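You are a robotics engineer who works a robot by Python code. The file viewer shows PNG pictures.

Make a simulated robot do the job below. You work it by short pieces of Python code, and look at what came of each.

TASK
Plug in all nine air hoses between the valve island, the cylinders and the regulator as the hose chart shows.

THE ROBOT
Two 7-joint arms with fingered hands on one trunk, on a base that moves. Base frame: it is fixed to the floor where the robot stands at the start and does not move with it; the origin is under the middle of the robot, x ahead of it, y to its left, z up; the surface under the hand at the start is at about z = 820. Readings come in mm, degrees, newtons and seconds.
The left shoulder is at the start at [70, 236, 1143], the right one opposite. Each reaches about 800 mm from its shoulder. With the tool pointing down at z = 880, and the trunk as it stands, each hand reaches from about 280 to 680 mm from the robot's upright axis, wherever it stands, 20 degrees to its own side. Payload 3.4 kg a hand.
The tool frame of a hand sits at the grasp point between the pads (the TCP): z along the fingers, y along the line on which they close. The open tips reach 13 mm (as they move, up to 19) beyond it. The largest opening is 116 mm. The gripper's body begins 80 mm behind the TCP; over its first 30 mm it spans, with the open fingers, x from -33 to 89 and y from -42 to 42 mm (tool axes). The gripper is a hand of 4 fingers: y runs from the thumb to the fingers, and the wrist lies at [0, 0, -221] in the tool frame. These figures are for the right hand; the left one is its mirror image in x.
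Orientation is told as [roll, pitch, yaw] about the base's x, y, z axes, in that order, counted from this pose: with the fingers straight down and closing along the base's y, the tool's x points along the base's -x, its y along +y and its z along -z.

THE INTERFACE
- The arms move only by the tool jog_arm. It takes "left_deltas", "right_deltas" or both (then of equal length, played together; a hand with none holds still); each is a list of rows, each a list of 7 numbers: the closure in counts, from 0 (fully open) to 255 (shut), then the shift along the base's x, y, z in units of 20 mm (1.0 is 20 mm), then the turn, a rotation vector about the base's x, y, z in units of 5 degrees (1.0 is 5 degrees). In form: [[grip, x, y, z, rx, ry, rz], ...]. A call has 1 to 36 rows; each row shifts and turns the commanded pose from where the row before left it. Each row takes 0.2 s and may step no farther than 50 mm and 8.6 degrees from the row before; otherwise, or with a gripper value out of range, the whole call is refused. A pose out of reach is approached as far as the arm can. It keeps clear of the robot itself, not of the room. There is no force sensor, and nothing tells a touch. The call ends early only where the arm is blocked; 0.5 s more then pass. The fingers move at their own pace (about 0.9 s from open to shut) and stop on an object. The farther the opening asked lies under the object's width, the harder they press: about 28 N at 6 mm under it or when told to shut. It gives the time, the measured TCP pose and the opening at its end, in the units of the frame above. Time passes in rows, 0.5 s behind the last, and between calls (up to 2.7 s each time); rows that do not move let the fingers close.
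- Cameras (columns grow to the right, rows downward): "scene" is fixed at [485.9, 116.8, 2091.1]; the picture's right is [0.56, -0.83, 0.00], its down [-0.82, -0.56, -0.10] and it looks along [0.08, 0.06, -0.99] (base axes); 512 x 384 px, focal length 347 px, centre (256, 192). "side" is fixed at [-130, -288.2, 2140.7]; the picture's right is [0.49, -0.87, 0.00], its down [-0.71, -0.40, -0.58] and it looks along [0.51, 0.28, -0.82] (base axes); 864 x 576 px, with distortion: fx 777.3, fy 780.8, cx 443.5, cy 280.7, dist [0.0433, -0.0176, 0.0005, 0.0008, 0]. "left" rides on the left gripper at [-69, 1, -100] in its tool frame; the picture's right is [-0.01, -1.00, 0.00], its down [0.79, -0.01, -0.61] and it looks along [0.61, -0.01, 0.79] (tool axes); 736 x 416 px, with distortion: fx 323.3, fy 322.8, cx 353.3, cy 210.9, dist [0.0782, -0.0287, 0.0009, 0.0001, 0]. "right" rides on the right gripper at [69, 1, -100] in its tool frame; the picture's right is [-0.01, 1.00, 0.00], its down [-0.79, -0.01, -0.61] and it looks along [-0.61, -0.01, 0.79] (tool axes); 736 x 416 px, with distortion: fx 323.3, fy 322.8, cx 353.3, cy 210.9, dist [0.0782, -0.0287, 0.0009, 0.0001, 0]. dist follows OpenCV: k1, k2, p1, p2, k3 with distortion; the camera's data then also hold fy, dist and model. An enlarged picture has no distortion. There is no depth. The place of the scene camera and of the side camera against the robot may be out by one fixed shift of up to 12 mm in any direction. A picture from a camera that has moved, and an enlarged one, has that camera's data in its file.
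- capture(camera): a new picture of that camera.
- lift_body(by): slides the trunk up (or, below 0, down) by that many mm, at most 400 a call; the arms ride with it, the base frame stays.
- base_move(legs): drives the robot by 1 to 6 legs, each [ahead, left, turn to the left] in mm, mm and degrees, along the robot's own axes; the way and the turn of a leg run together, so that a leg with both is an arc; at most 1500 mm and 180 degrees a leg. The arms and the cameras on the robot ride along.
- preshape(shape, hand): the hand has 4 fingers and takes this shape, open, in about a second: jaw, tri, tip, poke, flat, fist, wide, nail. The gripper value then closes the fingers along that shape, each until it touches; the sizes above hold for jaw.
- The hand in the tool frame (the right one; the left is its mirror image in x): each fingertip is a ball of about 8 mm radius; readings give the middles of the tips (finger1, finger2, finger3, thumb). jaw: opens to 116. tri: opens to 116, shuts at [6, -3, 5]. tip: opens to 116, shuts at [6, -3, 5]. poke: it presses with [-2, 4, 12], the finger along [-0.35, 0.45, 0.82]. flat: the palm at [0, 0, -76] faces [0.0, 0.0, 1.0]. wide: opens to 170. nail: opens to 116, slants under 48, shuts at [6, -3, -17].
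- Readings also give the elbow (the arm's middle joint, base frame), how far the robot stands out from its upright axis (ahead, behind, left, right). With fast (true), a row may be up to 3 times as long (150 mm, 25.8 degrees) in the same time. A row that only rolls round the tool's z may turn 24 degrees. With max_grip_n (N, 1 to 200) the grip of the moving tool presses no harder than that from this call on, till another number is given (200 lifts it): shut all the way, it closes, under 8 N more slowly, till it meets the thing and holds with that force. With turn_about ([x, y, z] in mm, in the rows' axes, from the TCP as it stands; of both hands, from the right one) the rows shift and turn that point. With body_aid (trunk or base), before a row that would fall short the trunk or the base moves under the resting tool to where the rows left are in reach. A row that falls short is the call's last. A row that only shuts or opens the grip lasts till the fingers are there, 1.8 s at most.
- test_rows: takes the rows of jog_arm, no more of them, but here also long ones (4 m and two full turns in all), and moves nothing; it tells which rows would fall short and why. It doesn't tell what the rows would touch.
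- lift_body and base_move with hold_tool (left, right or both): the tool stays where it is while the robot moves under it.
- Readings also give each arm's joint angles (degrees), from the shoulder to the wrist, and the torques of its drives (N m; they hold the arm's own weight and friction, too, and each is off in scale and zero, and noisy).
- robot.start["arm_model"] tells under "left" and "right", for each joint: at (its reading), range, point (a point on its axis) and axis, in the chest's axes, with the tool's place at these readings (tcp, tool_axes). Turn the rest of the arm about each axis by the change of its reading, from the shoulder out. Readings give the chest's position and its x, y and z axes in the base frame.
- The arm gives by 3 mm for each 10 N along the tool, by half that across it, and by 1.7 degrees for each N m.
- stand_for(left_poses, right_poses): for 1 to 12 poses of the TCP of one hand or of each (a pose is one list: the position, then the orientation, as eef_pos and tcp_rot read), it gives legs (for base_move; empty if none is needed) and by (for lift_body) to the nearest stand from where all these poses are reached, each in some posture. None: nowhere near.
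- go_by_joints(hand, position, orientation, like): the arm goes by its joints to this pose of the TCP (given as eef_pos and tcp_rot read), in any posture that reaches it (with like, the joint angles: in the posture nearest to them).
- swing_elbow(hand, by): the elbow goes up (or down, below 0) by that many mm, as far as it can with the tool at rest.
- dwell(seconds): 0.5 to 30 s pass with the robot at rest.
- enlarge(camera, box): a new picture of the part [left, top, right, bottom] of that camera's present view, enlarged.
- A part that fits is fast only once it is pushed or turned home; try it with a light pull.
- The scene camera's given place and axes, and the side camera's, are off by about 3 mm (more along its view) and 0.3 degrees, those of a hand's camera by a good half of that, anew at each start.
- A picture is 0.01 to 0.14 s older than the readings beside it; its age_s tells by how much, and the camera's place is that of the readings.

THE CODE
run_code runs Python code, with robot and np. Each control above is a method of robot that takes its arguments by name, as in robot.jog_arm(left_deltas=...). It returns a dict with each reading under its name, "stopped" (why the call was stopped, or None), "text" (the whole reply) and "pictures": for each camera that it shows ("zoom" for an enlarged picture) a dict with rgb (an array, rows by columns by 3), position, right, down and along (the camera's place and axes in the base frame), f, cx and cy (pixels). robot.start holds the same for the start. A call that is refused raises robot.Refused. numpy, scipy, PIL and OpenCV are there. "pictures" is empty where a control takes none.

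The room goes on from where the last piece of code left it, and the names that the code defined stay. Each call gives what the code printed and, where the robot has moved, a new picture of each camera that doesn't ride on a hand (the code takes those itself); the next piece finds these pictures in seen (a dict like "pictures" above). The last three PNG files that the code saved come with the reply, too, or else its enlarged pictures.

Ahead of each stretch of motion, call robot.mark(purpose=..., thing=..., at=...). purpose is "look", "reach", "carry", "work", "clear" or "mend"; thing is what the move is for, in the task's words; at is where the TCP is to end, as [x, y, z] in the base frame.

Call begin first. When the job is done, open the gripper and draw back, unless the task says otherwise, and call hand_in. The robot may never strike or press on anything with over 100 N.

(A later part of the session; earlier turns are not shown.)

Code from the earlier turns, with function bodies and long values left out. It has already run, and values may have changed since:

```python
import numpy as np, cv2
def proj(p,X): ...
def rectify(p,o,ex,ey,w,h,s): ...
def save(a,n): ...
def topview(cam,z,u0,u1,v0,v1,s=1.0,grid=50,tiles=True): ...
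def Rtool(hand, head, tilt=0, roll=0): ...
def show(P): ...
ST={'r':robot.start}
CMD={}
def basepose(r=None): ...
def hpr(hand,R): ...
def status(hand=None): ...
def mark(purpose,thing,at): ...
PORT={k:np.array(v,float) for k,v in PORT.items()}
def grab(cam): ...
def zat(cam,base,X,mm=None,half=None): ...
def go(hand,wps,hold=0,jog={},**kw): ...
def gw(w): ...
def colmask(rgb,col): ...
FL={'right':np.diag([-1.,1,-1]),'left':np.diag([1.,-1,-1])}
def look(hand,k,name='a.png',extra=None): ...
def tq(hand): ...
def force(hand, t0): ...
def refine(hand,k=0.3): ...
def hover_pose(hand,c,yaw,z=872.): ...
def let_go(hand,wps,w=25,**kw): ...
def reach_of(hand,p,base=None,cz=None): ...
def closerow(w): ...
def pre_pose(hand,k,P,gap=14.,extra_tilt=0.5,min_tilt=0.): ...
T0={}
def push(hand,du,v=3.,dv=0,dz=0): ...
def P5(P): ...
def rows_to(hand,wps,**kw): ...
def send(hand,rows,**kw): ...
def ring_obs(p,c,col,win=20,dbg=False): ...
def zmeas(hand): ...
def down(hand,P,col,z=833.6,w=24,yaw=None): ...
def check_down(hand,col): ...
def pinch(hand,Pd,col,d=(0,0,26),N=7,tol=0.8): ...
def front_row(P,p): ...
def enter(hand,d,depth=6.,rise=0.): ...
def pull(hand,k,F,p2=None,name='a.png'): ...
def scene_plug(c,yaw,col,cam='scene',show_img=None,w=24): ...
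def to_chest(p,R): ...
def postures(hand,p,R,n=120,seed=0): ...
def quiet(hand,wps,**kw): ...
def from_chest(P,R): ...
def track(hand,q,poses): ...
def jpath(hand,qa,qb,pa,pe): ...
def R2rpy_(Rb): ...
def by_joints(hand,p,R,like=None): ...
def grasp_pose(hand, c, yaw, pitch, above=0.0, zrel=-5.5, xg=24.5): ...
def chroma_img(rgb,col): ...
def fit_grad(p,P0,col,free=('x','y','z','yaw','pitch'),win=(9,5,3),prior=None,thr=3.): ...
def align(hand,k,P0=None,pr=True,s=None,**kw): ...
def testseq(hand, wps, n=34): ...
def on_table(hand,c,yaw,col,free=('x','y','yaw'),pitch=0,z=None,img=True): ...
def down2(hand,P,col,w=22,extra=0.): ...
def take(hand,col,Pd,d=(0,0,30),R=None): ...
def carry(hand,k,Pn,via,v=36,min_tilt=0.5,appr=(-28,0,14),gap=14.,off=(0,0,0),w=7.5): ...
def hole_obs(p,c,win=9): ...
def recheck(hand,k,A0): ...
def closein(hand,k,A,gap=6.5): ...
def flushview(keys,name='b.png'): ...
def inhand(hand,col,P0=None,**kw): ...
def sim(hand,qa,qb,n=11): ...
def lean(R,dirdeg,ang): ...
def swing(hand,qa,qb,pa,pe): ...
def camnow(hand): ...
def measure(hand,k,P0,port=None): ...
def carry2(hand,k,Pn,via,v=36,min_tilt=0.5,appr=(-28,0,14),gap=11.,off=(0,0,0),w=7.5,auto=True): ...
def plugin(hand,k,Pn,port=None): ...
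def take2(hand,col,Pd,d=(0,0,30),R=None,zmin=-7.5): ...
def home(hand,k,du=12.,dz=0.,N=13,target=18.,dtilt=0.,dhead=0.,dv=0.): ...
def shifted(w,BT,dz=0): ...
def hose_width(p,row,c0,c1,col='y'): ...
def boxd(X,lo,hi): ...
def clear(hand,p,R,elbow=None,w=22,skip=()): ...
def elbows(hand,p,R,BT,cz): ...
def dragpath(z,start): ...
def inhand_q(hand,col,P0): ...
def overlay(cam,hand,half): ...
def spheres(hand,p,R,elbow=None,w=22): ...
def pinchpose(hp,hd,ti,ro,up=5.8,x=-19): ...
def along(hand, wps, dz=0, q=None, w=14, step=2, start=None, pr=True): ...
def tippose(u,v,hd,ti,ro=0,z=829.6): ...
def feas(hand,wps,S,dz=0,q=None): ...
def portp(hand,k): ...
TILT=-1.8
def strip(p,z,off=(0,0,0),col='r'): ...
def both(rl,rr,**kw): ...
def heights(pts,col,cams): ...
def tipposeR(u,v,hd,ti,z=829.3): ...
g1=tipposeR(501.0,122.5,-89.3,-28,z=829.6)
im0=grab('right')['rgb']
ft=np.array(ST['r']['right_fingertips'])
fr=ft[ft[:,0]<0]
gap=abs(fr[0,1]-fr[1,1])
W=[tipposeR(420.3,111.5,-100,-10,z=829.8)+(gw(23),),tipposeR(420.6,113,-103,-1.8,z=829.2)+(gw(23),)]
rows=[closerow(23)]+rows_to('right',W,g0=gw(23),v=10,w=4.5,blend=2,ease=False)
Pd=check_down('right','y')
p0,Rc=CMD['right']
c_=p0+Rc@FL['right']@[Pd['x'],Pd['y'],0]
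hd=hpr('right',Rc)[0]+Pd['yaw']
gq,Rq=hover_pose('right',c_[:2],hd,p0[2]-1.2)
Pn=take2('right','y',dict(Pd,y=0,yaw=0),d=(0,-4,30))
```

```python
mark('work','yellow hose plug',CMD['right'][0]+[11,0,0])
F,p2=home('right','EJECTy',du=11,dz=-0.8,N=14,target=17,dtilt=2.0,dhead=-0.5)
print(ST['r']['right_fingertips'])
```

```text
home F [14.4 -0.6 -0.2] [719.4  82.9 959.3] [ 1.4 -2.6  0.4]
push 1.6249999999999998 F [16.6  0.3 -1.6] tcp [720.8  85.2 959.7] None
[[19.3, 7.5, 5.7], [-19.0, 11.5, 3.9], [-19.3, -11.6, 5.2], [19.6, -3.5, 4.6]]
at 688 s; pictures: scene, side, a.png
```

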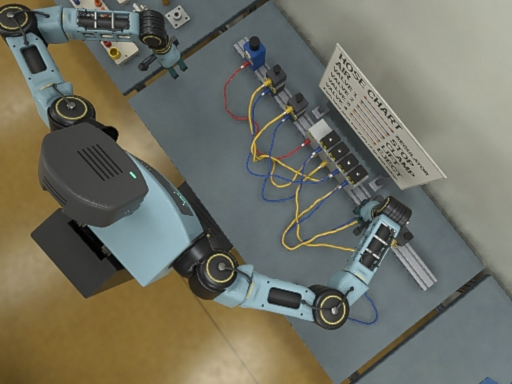

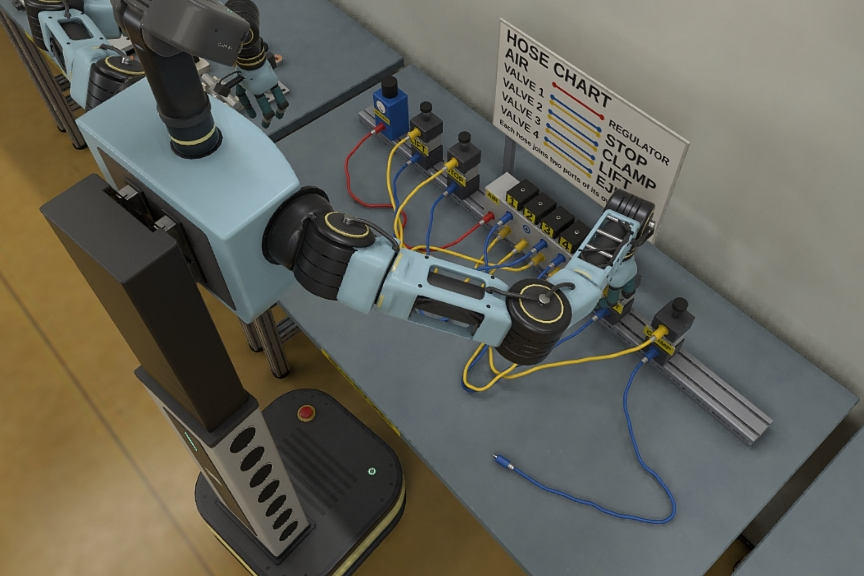

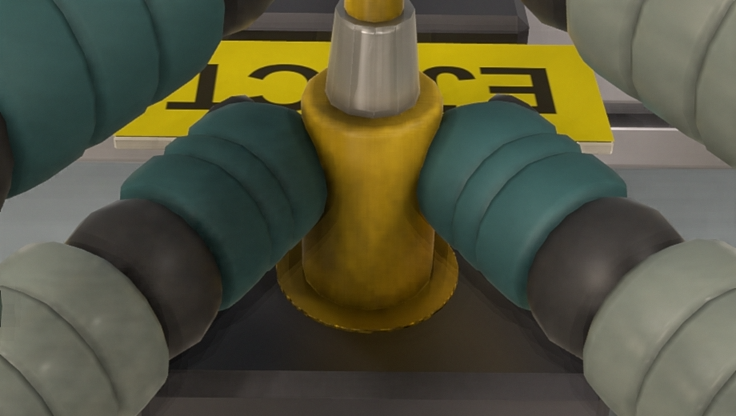

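```python
F2=push('right',-12.0,v=5)
if F2[0]>-2.5: F2=push('right',-(F2[0]+4)/1.9,v=5)
p3,_=look('right','EJECTy pull',extra=p2['rgb'])
F3=push('right',4.0,v=5)
PR=scene_plug([412,10],100,'b',show_img='b.png')
save(topview('scene',826,330,820,-320,480,s=0.8,tiles=4),'c.png')
```

```text
push -12.0 F [-5.3  0.9 -0.8] tcp [720.   84.4 959.2] None
push 4.0 F [-1.9  0.5  1.5] tcp [720.3  84.3 959.4] None
Traceback (most recent call last):
  File "code272", line 6, in <module>
    PR=scene_plug([412,10],100,'b',show_img='b.png')
  File "code90", line 9, in scene_plug
    Pq=fit_body([pc],c,yaw,col,('x','y','yaw'),r=7.5,L=23.7); print(cam,show(Pq))
  File "code11", line 31, in fit_body
    sup=[(b[0]@DIRS.T).max(0)+0.3 for b in bl]
          ~^^^
TypeError: 'NoneType' object is not subscriptable
at 689 s; pictures: scene, side, a.png
```

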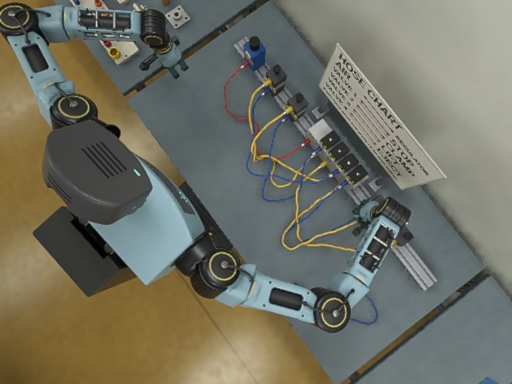

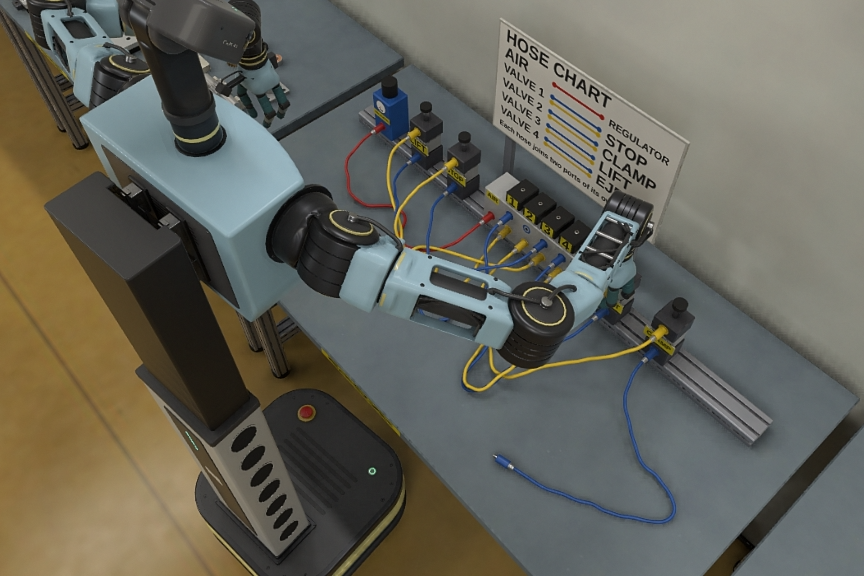

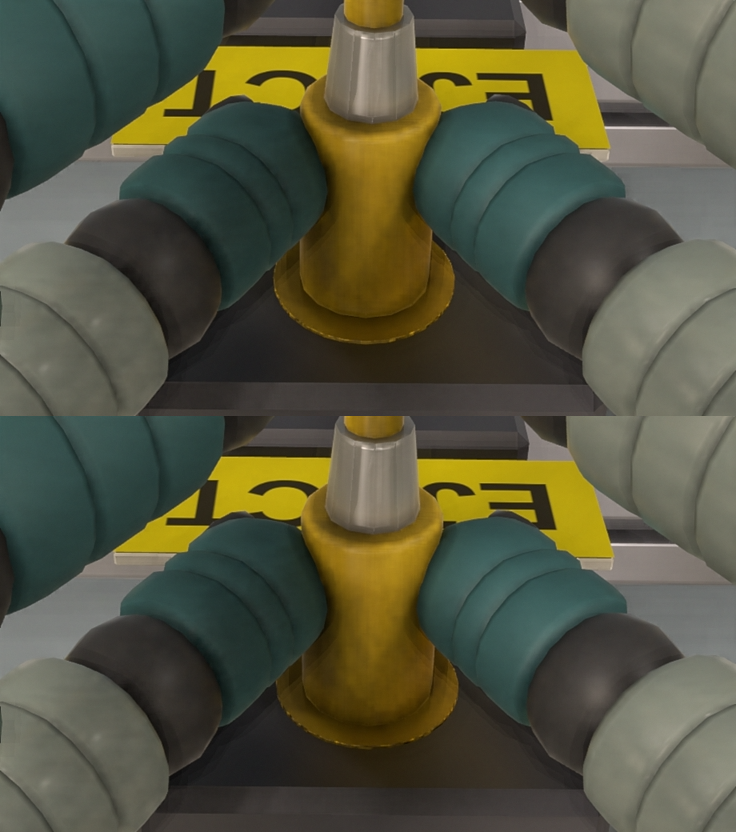

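```python
F4=push('right',7.5,v=4); p4,_=look('right','EJECTy re',extra=p3['rgb'])
F5=push('right',-5.5,v=6)
PR=scene_plug([412,10],100,'b',cam='side',show_img='b.png')
gh,Rh=hover_pose('right',[PR['x'],PR['y']],PR['yaw'],860.); p0,Rc=CMD['right']
W=[(p0+[-10,0,24],Rc,gw(25)),((620,70,1010),Rtool('right',20,0),gw(24)),((470,5,930),Rtool('right',80,-1),gw(24)),(gh+[2,0,16],Rh,gw(24)),(gh,Rh,gw(24))]
pp,pR=pre_pose('right','b2',dict(x=24,y=0,z=-5,yaw=0,pitch=2))
via2=[((470,40,940),Rtool('right',80,0)),((565,175,1000),Rtool('right',42,0)),((630,280,995),Rtool('right',12,0))]
seq=[w_[:2] for w_ in W]+[(gh-[0,0,27],Rh),(gh,Rh)]+via2+[(pp+[-22,-4,22],pR),(pp,pR),(pp+[26,0,0],pR)]
for s_,o in zip(seq,feas('right',seq,basepose())): print(np.round(s_[0]),reach_of('right',s_[0]),o)
print(testseq('right',seq))
```

```text
push 7.5 F [12.9 -0.1 -1.7] tcp [722.   84.7 959.1] None
push -5.5 F [ 5.7  0.4 -2. ] tcp [721.4  84.8 959. ] None
side {'x': 409.12, 'y': 15.7, 'z': 828.0, 'yaw': 103.15, 'pitch': 0.0, 'r': 7.5, 'L': 23.7, 'rms': 0.17}
[712.  86. 983.] 465 (0, [57, 68, -66, 83, 80, -83, -71])
[ 620   70 1010] 382 (0, [53, 91, -68, 109, 86, -76, -85])
[470   5 930] 338 (0, [42, 113, -89, 121, 81, -44, -151])
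[417.  -8. 876.] 352 (0, [36, 111, -99, 118, 69, -30, -168])
[415.  -8. 860.] 362 (0, [36, 108, -101, 116, 67, -28, -165])
[415.  -8. 833.] 380 (0, [36, 102, -103, 111, 63, -26, -161])
[415.  -8. 860.] 362 (0, [36, 108, -101, 116, 67, -28, -165])
[470  40 940] 310 (0, [43, 114, -88, 127, 78, -47, -145])
[ 565  175 1000] 299 (0, [54, 89, -73, 130, 77, -76, -83])
[630 280 995] 358 (0, [59, 60, -72, 115, 72, -88, -42])
[674. 300. 954.] 415 (0, [57, 50, -74, 100, 68, -85, -35])
[696. 304. 932.] 443 (0, [57, 46, -75, 92, 67, -82, -38])
[722. 304. 932.] 467 (0, [59, 42, -74, 84, 68, -82, -43])
28 every row is in reach
at 691 s; pictures: scene, side, a.png, b.png
```

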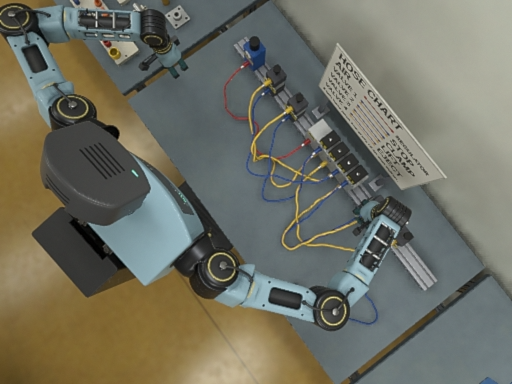

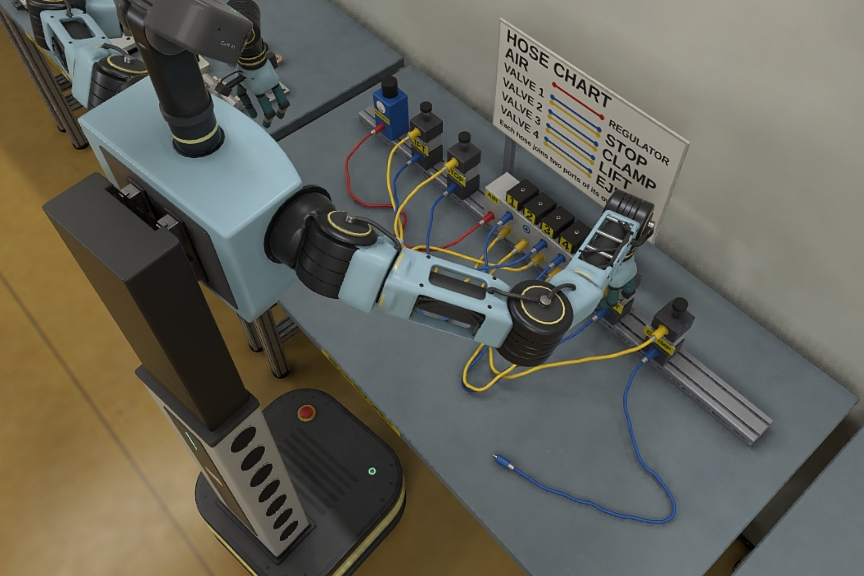

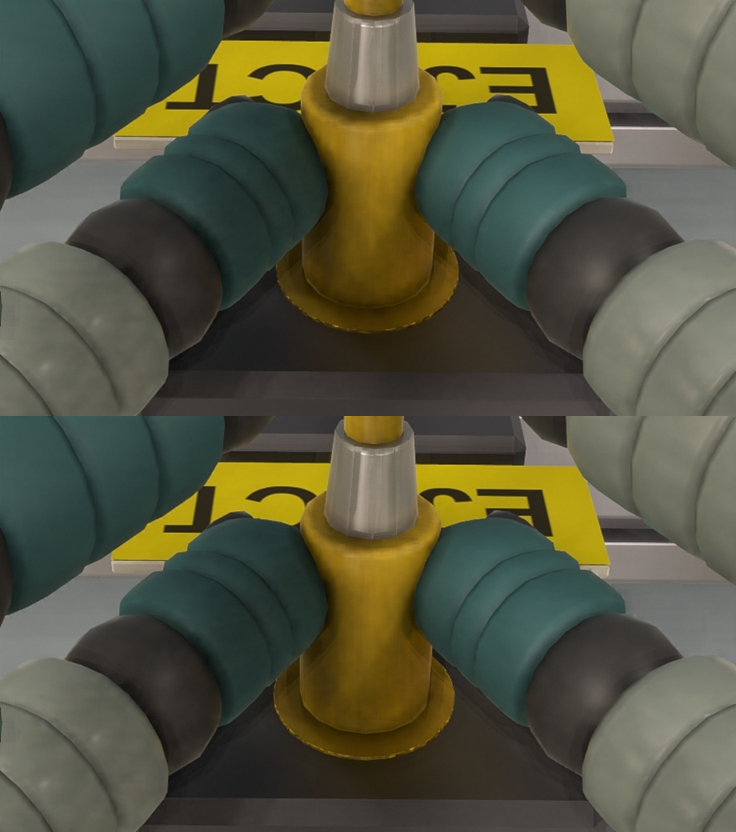

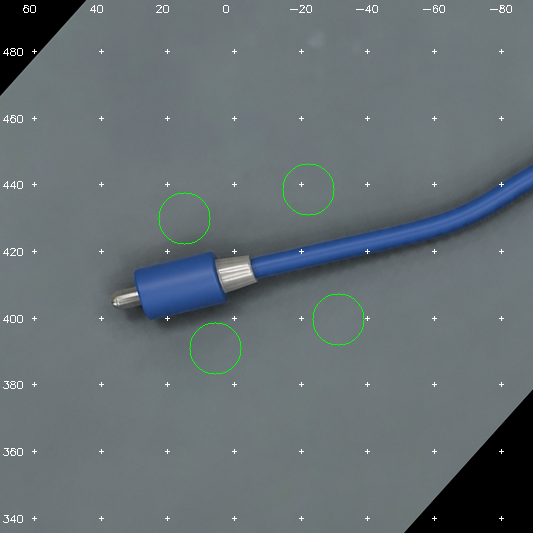

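```python
gh,Rh=hover_pose('right',[410.5,13],101.5,860.)
W=[(p0+[-12,0,24],Rc,gw(25)),((620,70,1012),Rtool('right',20,0),gw(24)),((480,10,935),Rtool('right',76,-1),gw(24)),(gh+[4,0,18],Rtool('right',99,TILT),gw(24)),(gh,Rh,gw(24))]
t=quiet('right',W,v=34,blend=12); print(t)
if 'every row' in t:
    mark('reach','blue hose plug',gh-[0,0,26]); let_go('right',W,v=34,blend=12); status('right'); print(refine('right',0.6))
    P=on_table('right',[410,13],103,'b')
    flushview(['EJECTy','b4','y4','b1','b3'],'c.png')
    save(topview('scene',826,400,820,-120,480,s=0.6,tiles=5),'b.png')
    if P['rms']<0.2 and P['n']>200 and not ST['r']['stopped']:
        Pd=down2('right',P,'b'); print(Pd['dz']); status('right')
```

```text
16 every row is in reach
t 695.6 stopped None base [191.3 465.2   6.9] chest z 1315.9
right [416.5 -13.5 860.5] head,tilt,roll [101.7  -2.    0.6] w 24.9 err [ 1.1 -2.5  0.5] q [34, 107, -99, 114, 68, -28, -164] elbow [ 284.  -30. 1358.]
[ 0.8 -1.7  0.6]
plug {'x': 411.91, 'y': 11.96, 'z': 828.0, 'yaw': 103.26, 'pitch': 0.0, 'rms': 0.12, 'n': 346.0} 
free {'x': 411.65, 'y': 13.08, 'z': 826.56, 'yaw': 103.26, 'pitch': 1.53, 'rms': 0.05, 'n': 327.0}
down {'x': 23.87, 'y': -0.86, 'z': -5.84, 'yaw': -0.16, 'pitch': 3.17, 'rms': 0.06, 'n': 343.0} z 834.5 F [-0.8  2.1 -3.8]
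-0.5169993693597057
t 696.8 stopped None base [191.3 465.1   6.9] chest z 1315.9
right [416.2 -10.7 834.4] head,tilt,roll [103.4  -1.8   0.2] w 22.1 err [-1.1  0.4  1.8] q [33, 102, -101, 110, 64, -25, -162] elbow [ 298.  -36. 1340.]
at 697 s; pictures: scene, side, c.png, b.png, a.png
```

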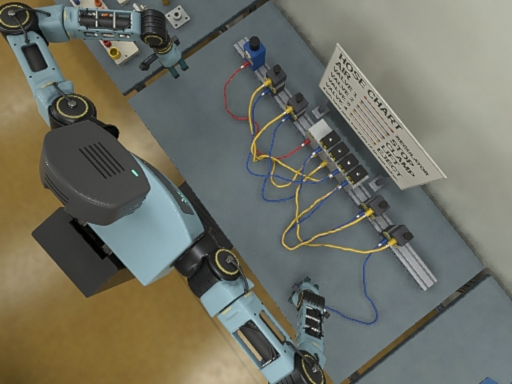

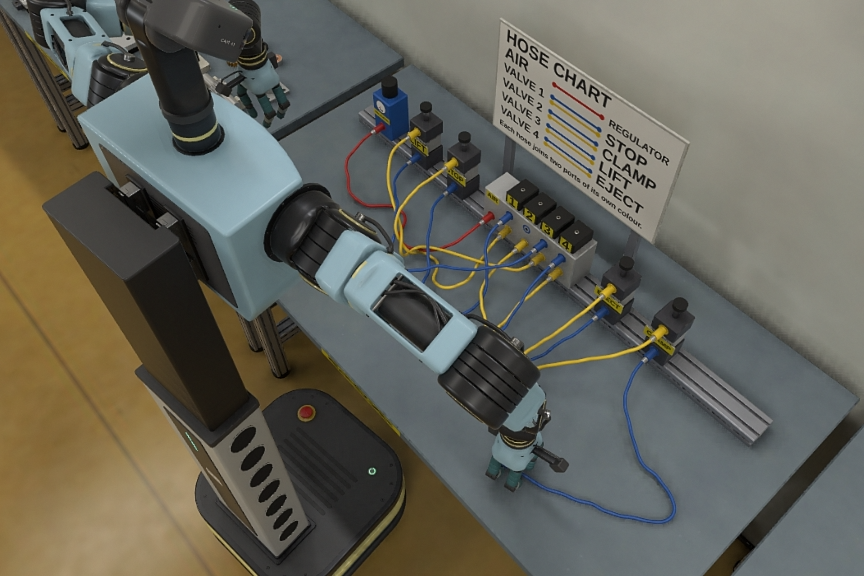

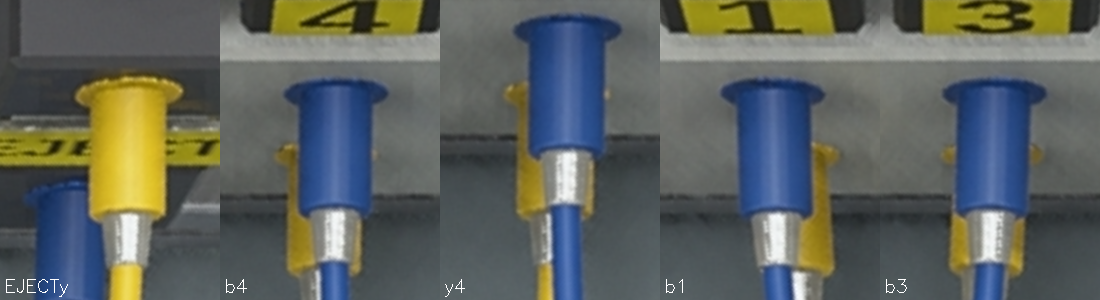

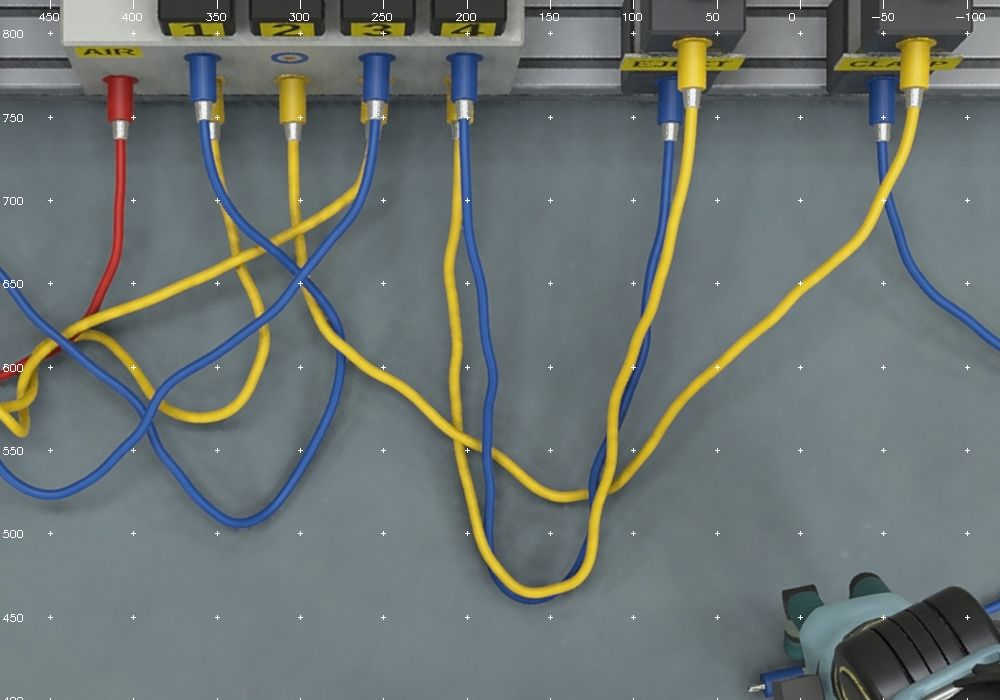

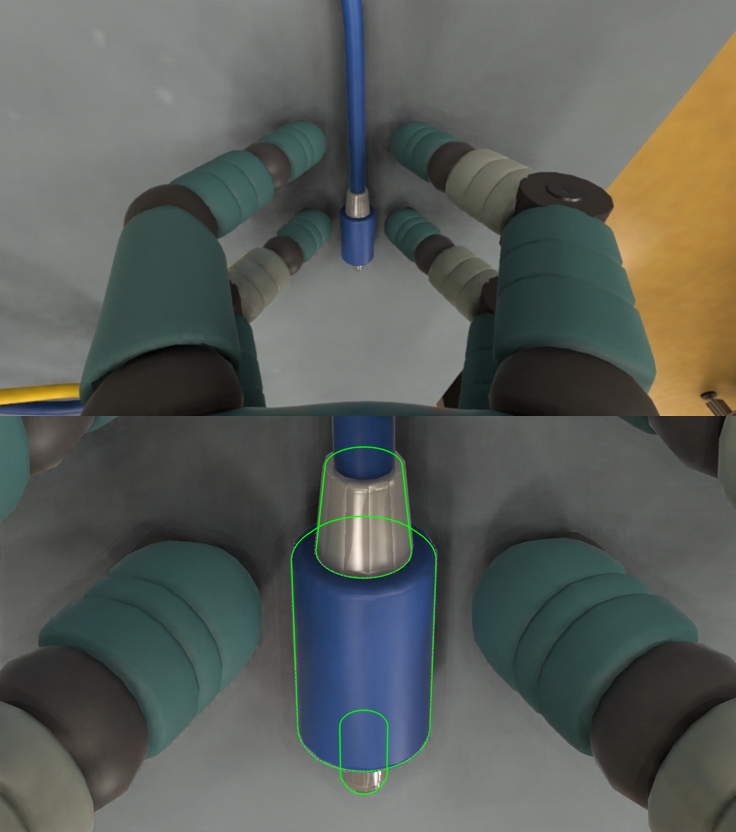

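```python
sd=grab('side'); sc=grab('scene'); C=sc['position']
pA=zat('side',sd,np.array([640,60,900.]),half=110); pB=zat('side',sd,np.array([660,300,900.]),half=80)
def heights2(pts,col,c_):
    m=cv2.distanceTransform(colmask(c_['rgb'],col).astype(np.uint8),cv2.DIST_L2,3); H,W_=m.shape
    for u,v in pts:
        zs=np.arange(823,965,1.); X=C+(np.array([u,v,826.])-C)*((zs-C[2])/(826-C[2]))[:,None]
        uv=proj(c_,X); ok=(uv[:,0]>0)&(uv[:,0]<W_-1)&(uv[:,1]>0)&(uv[:,1]<H-1); d=np.zeros(len(zs)); d[ok]=m[uv[ok,1].astype(int),uv[ok,0].astype(int)]
        print(col,(u,v),[X[i].round().astype(int).tolist() for i in range(1,len(zs)-1) if d[i]>2 and d[i]>=d[i-1] and d[i]>d[i+1]])
heights2([(700,73),(650,85),(600,102),(550,113)],'y',pA); heights2([(700,-49),(650,-2),(600,50),(560,86)],'y',pA)
heights2([(700,345),(675,323),(655,299),(620,275),(700,265),(680,279),(630,321)],'b',pB)
save(np.vstack([pA['rgb'],pB['rgb']]),'a.png')
```

```text
y (700, 73) [[674, 92, 946]]
y (650, 85) [[631, 100, 929]]
y (600, 102) [[600, 102, 824], [588, 113, 908]]
y (550, 113) []
y (700, -49) [[672, -17, 953]]
y (650, -2) [[632, 20, 927]]
y (600, 50) [[590, 63, 900]]
y (560, 86) [[547, 103, 944]]
b (700, 345) [[676, 338, 934]]
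b (675, 323) [[668, 321, 861], [649, 317, 955], [648, 317, 962]]
b (655, 299) [[639, 297, 911]]
b (620, 275) [[611, 275, 886], [610, 275, 889], [609, 275, 895]]
b (700, 265) [[679, 265, 923]]
b (680, 279) [[661, 278, 917]]
b (630, 321) [[617, 318, 904]]
at 697 s; pictures: a.png
```

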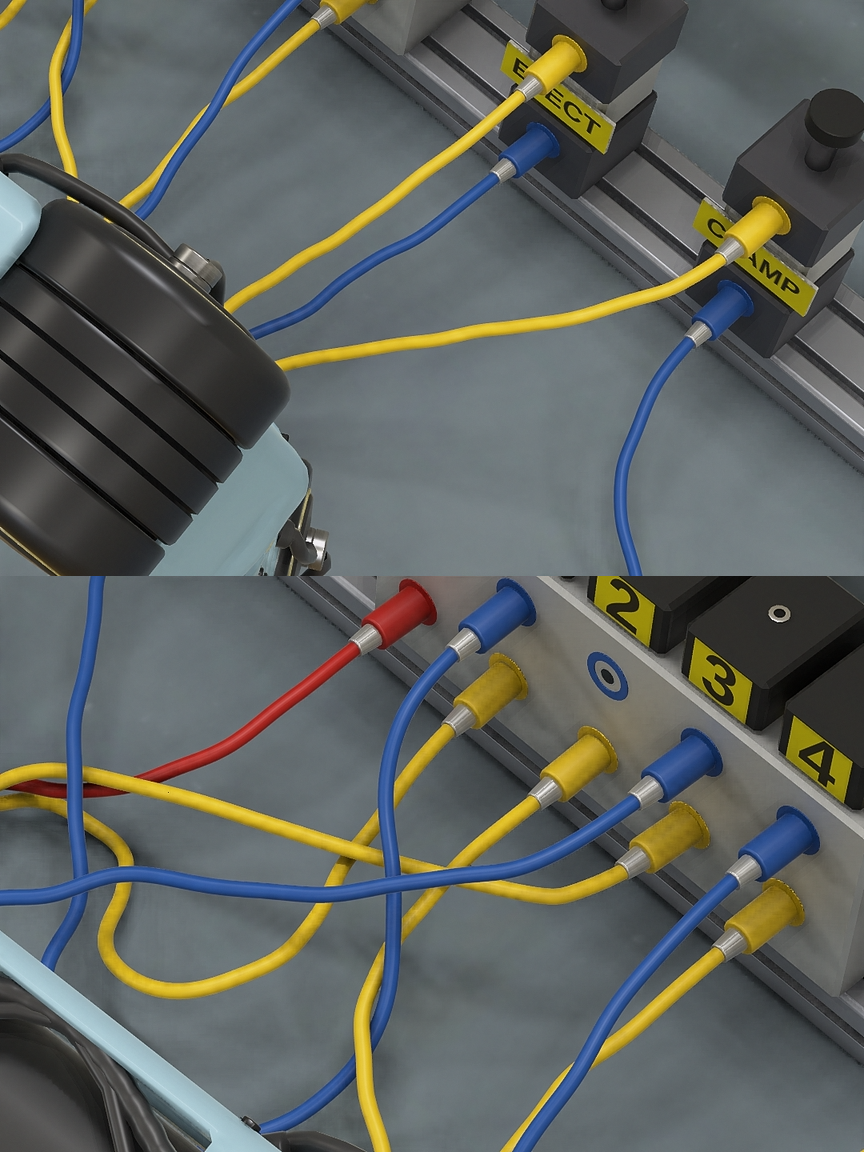

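```python
Pn=take2('right','b',Pd,d=(0,4,30),R=Rtool('right',100,-1),zmin=-9)
if Pn:
    if Pn['z']<-6.5:
        Q,_,_=inhand_q('right','b',dict(P5(Pn),x=22,z=-3,pitch=4)); print(show(Q))
        if Q['n']>Pn['n'] and Q['rms']<0.15: Pn=Q
    pp,pR=pre_pose('right','b2',Pn,min_tilt=-6,gap=11); t=testseq('right',via2+[(pp+[-18,-2,24],pR),(pp,pR),(pp+[24,0,0],pR)]); print(t)
    if 'every row' in t and Pn['z']>-7.5: A=carry2('right','b2',Pn,via2,v=36,w=8.3,min_tilt=-6,appr=(-18,-2,24),off=(0,-2,0))
```

```text
closed [[19.2, 10.1, 6.3], [-18.7, 12.3, 5.3], [-19.1, -13.9, 4.4], [19.1, -6.7, 6.5]]
lifted {'x': 22.95, 'y': -1.53, 'z': -5.54, 'yaw': -4.59, 'pitch': 4.69, 'rms': 0.09, 'n': 259.0}
14 every row is in reach
t 704.2 stopped None base [191.3 465.2   6.9] chest z 1311.3
right [700.4 301.4 934.9] head,tilt,roll [ 4.9 -4.6  0.5] w 0.0 err [ 0.5 -0.4  0.4] q [57, 43, -71, 87, 70, -87, -47] elbow [ 493.   96. 1201.]
plug {'x': 22.0, 'y': -1.49, 'z': -5.1, 'yaw': -4.6, 'pitch': 2.0, 'rms': 0.07, 'n': 254.0} axis [ 0.4 -2.6]
port [754.5 300.9 927.2] scales [1.0, np.float64(1.007), np.float64(0.995)] d [11.52 -0.85  0.08] t 704.2
t 705.8 stopped None base [191.2 465.2   6.9] chest z 1311.3
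right [715.4 302.3 935.4] head,tilt,roll [ 4.7 -4.6  0.4] w 0.0 err [-2.6  1.4  1.1] q [58, 40, -71, 82, 70, -87, -50] elbow [ 503.  105. 1202.]
[[19.2, 10.1, 6.3], [-18.7, 12.3, 5.3], [-19.1, -13.9, 4.4], [18.8, -5.8, 6.1]] F [6.6 0.3 1.1]
at 706 s; pictures: scene, side, a.png
```

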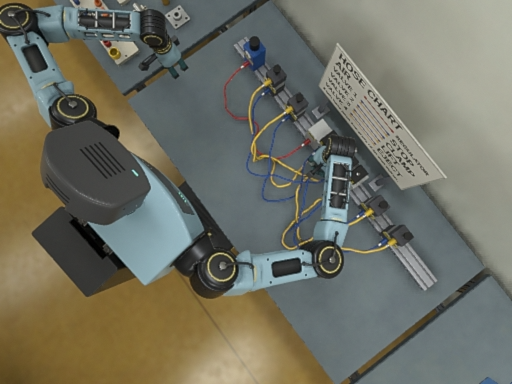

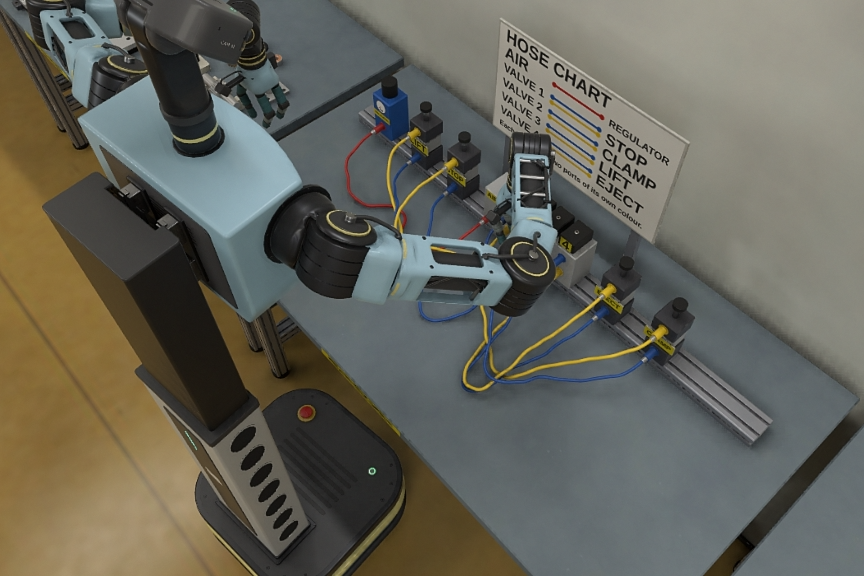

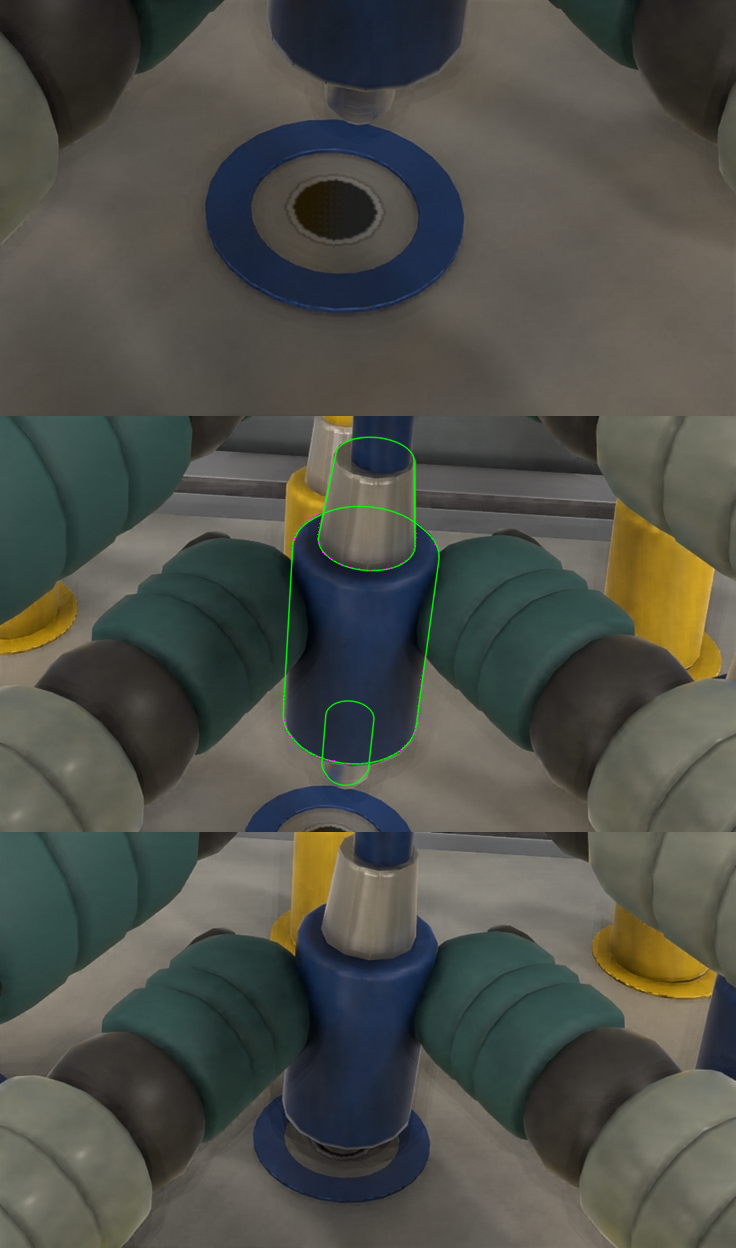

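```python
mark('work','blue hose plug',CMD['right'][0]+[11,0,0])
F,p2=home('right','b2',du=11,dz=-0.8,N=14,target=17,dtilt=3.0,dhead=-0.4)
print(ST['r']['right_fingertips'])
```

```text
home F [17.4  0.6 -0.2] [721.4 302.5 933.8] [ 4.4 -1.8  0.1]
[[19.5, 8.9, 5.8], [-18.7, 12.3, 5.3], [-19.2, -12.9, 3.2], [18.8, -5.8, 6.1]]
at 707 s; pictures: scene, side, a.png
```

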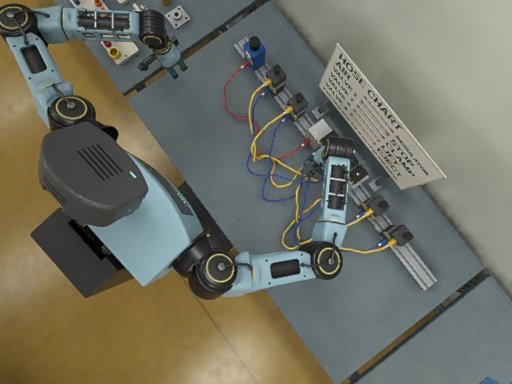

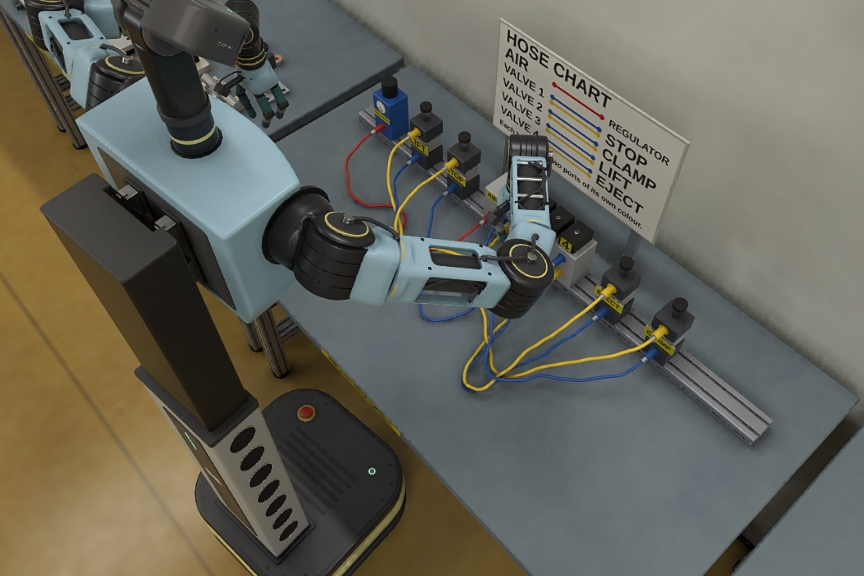

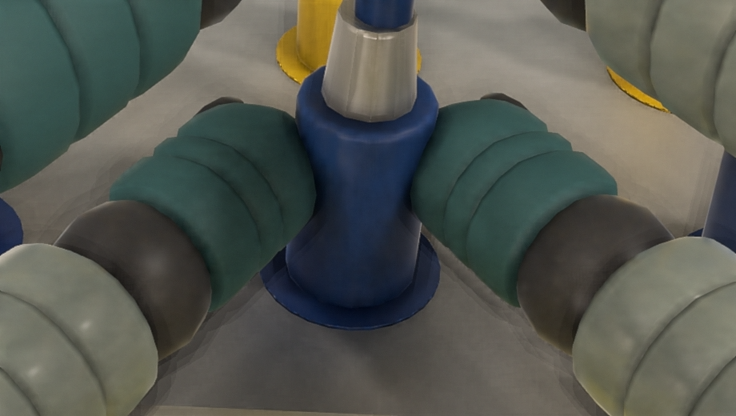

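```python
F2=push('right',-11.3,v=5)
if F2[0]>-2.5: F2=push('right',-(F2[0]+4)/1.9,v=5)
p3,_=look('right','b2 pull',extra=p2['rgb'])
```

```text
push -11.3 F [-3.9 -0.3 -1.1] tcp [720.4 301.1 932.2] None
at 708 s; pictures: scene, side, a.png
```

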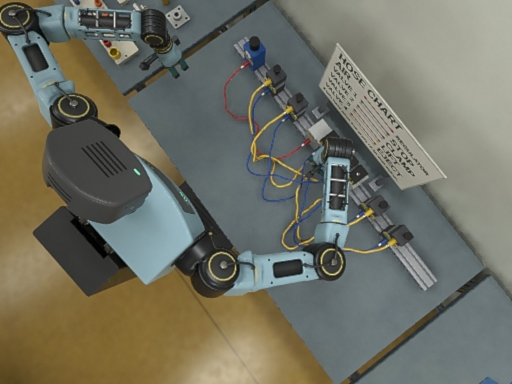

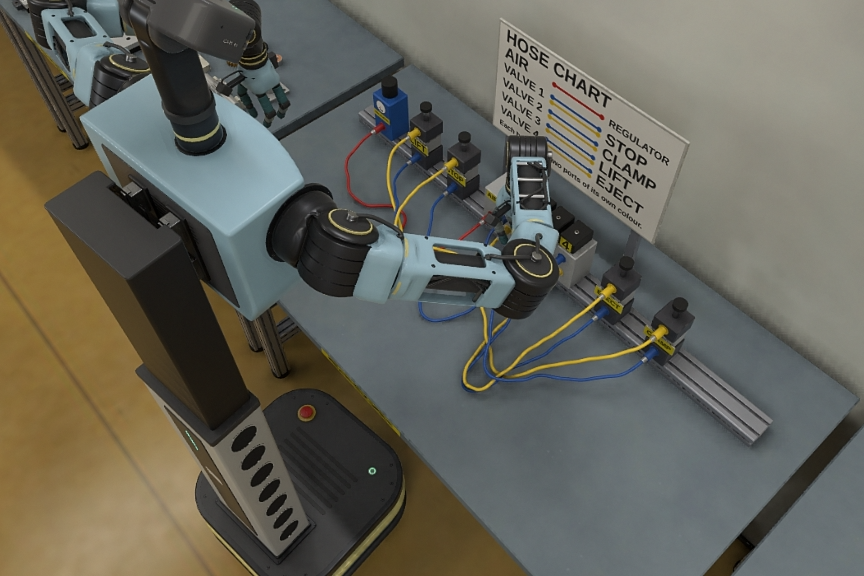

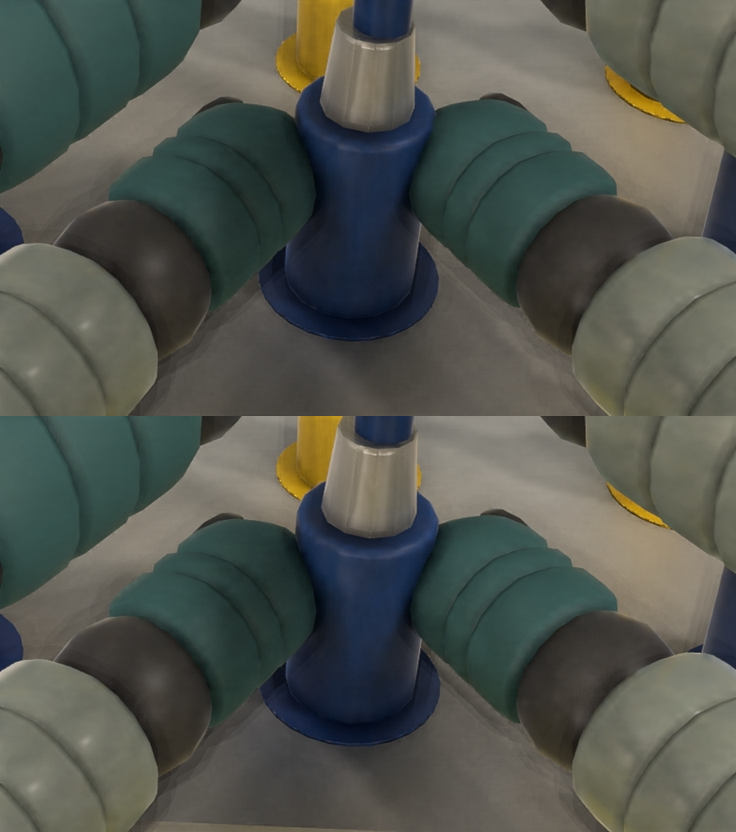

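```python
F3=push('right',3.5,v=5)
p0,Rc=CMD['right']
W=[(p0+[-8,0,26],Rc,gw(25)),((660,270,1030),Rtool('right',8,0),gw(45)),((500,30,1060),Rtool('right',30,0),gw(90))]
t=quiet('right',W,v=34,blend=14); print(t)
if 'every row' in t:
    mark('clear','blue hose plug',W[-1][0]); let_go('right',W,v=34,blend=14); status()
    def fv(keys):
        sc=grab('scene'); ims=[]
        for k in keys:
            p=zat('scene',sc,PORT[k]-[12,0,0],half=43); im=np.ascontiguousarray(rectify(p,[775,PORT[k][1]+18,PORT[k][2]],[0,-1,0],[-1,0,0],180,300,0.2))
            cv2.line(im,(0,215),(12,215),(0,255,0),1); cv2.putText(im,k,(4,292),0,0.55,(255,255,255),1); ims.append(im)
        return np.hstack(ims)
    save(np.vstack([fv(['reg','LIFTb','LIFTy','STOPb','STOPy','air']),fv(['b1','y1','b2','y2','b3','y3']),fv(['b4','y4','EJECTb','EJECTy','CLAMPb','CLAMPy'])]),'a.png')
    save(topview('scene',826,420,880,-130,880,s=0.7,tiles=5,grid=0),'b.png')
    sd=grab('side'); save(zat('side',sd,np.array([740,300,905.]),half=72)['rgb'],'c.png')
```

```text
push 3.5 F [-0.9 -0.7 -0.5] tcp [720.6 300.9 932.1] None
14 every row is in reach
t 713.0 stopped None base [191.3 465.2   6.9] chest z 1314.2
left [ 520.4  838.4 1013.3] head,tilt,roll [4.9 0.8 0.2] w 24.4 err [ 0.4 -1.6  3.3] q [58, 84, -73, 125, 78, -80, -50] elbow [ 252.  982. 1292.]
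right [ 499.4   29.3 1062.8] head,tilt,roll [29.9 -0.2  0. ] w 89.7 err [-0.6 -0.7  2.8] q [58, 122, -75, 129, 95, -70, -105] elbow [ 221.  -15. 1386.]
at 713 s; pictures: scene, side, a.png, b.png, c.png
```

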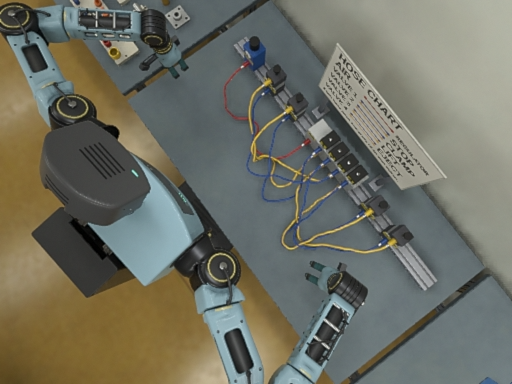

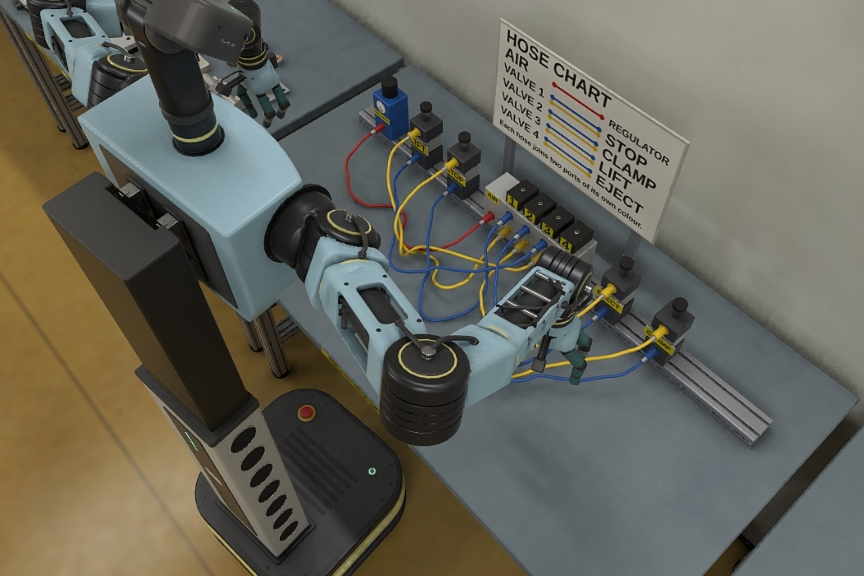

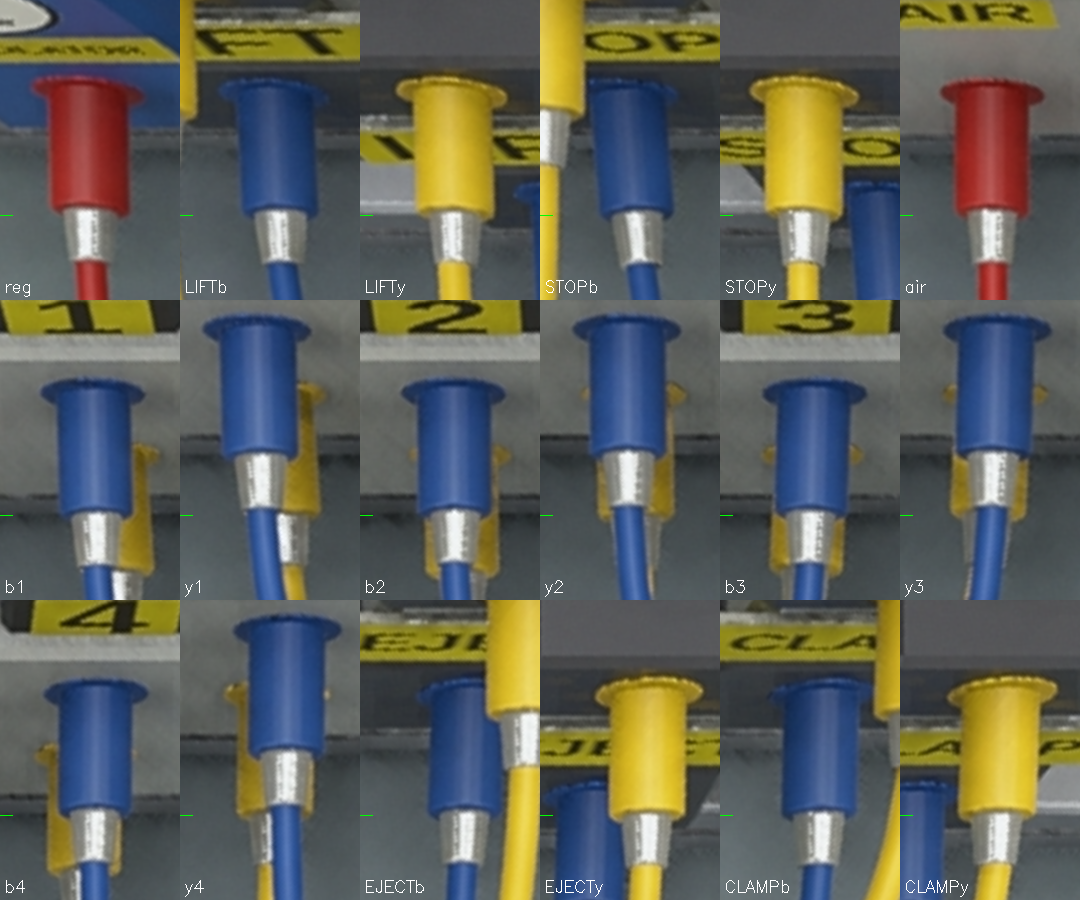

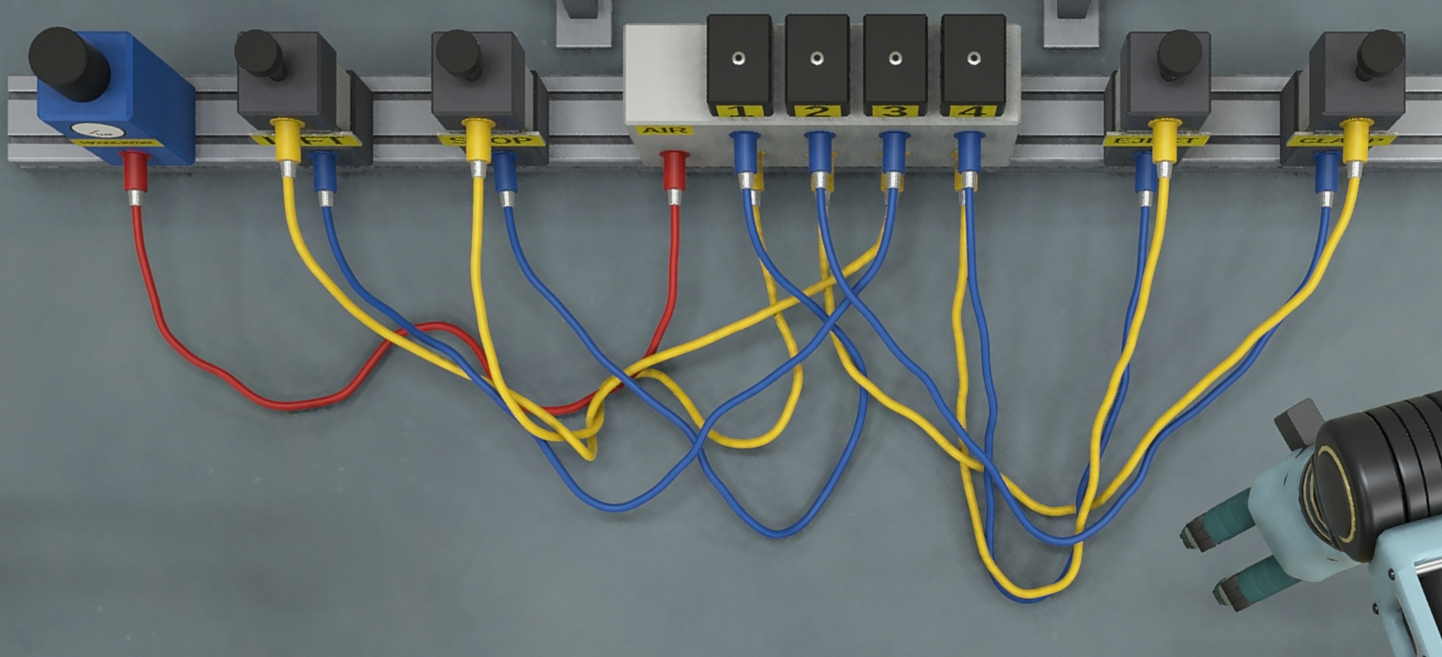

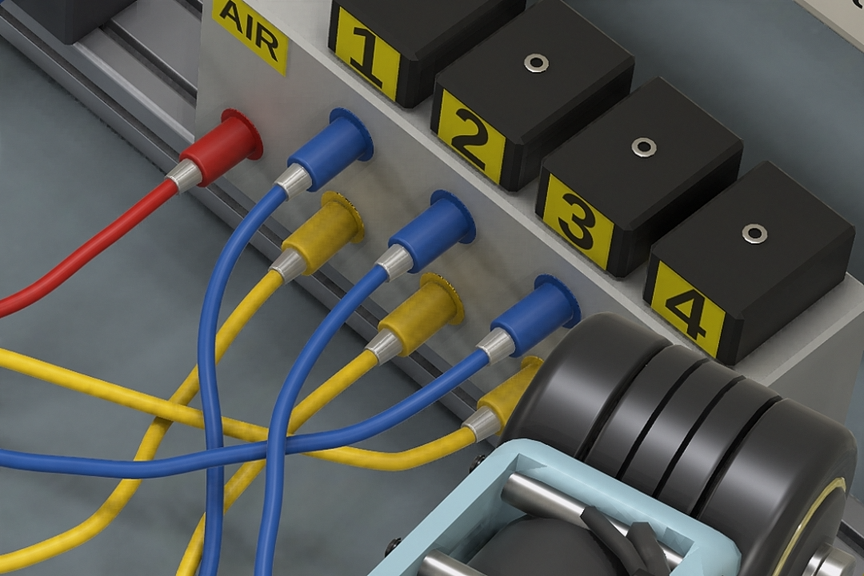

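```python
sc=grab('scene'); sd=grab('side'); X=np.array([590,455,875.])
p1=zat('scene',sc,X,half=43); p2_=zat('side',sd,X,half=72)
bR=grab('right'); bL=grab('left')
p3_=zat('right',bR,X,half=70)
save(np.vstack([cv2.resize(p1['rgb'],(864,648),interpolation=cv2.INTER_CUBIC),p2_['rgb']]),'a.png')
save(np.vstack([bR['rgb'],p3_['rgb'],zat('right',bR,np.array([740,280,905.]),half=85)['rgb']]),'b.png')
save(zat('side',sd,np.array([862,300,1125.]),half=150)['rgb'],'c.png')
```

```text
at 713 s; pictures: a.png, b.png, c.png
```

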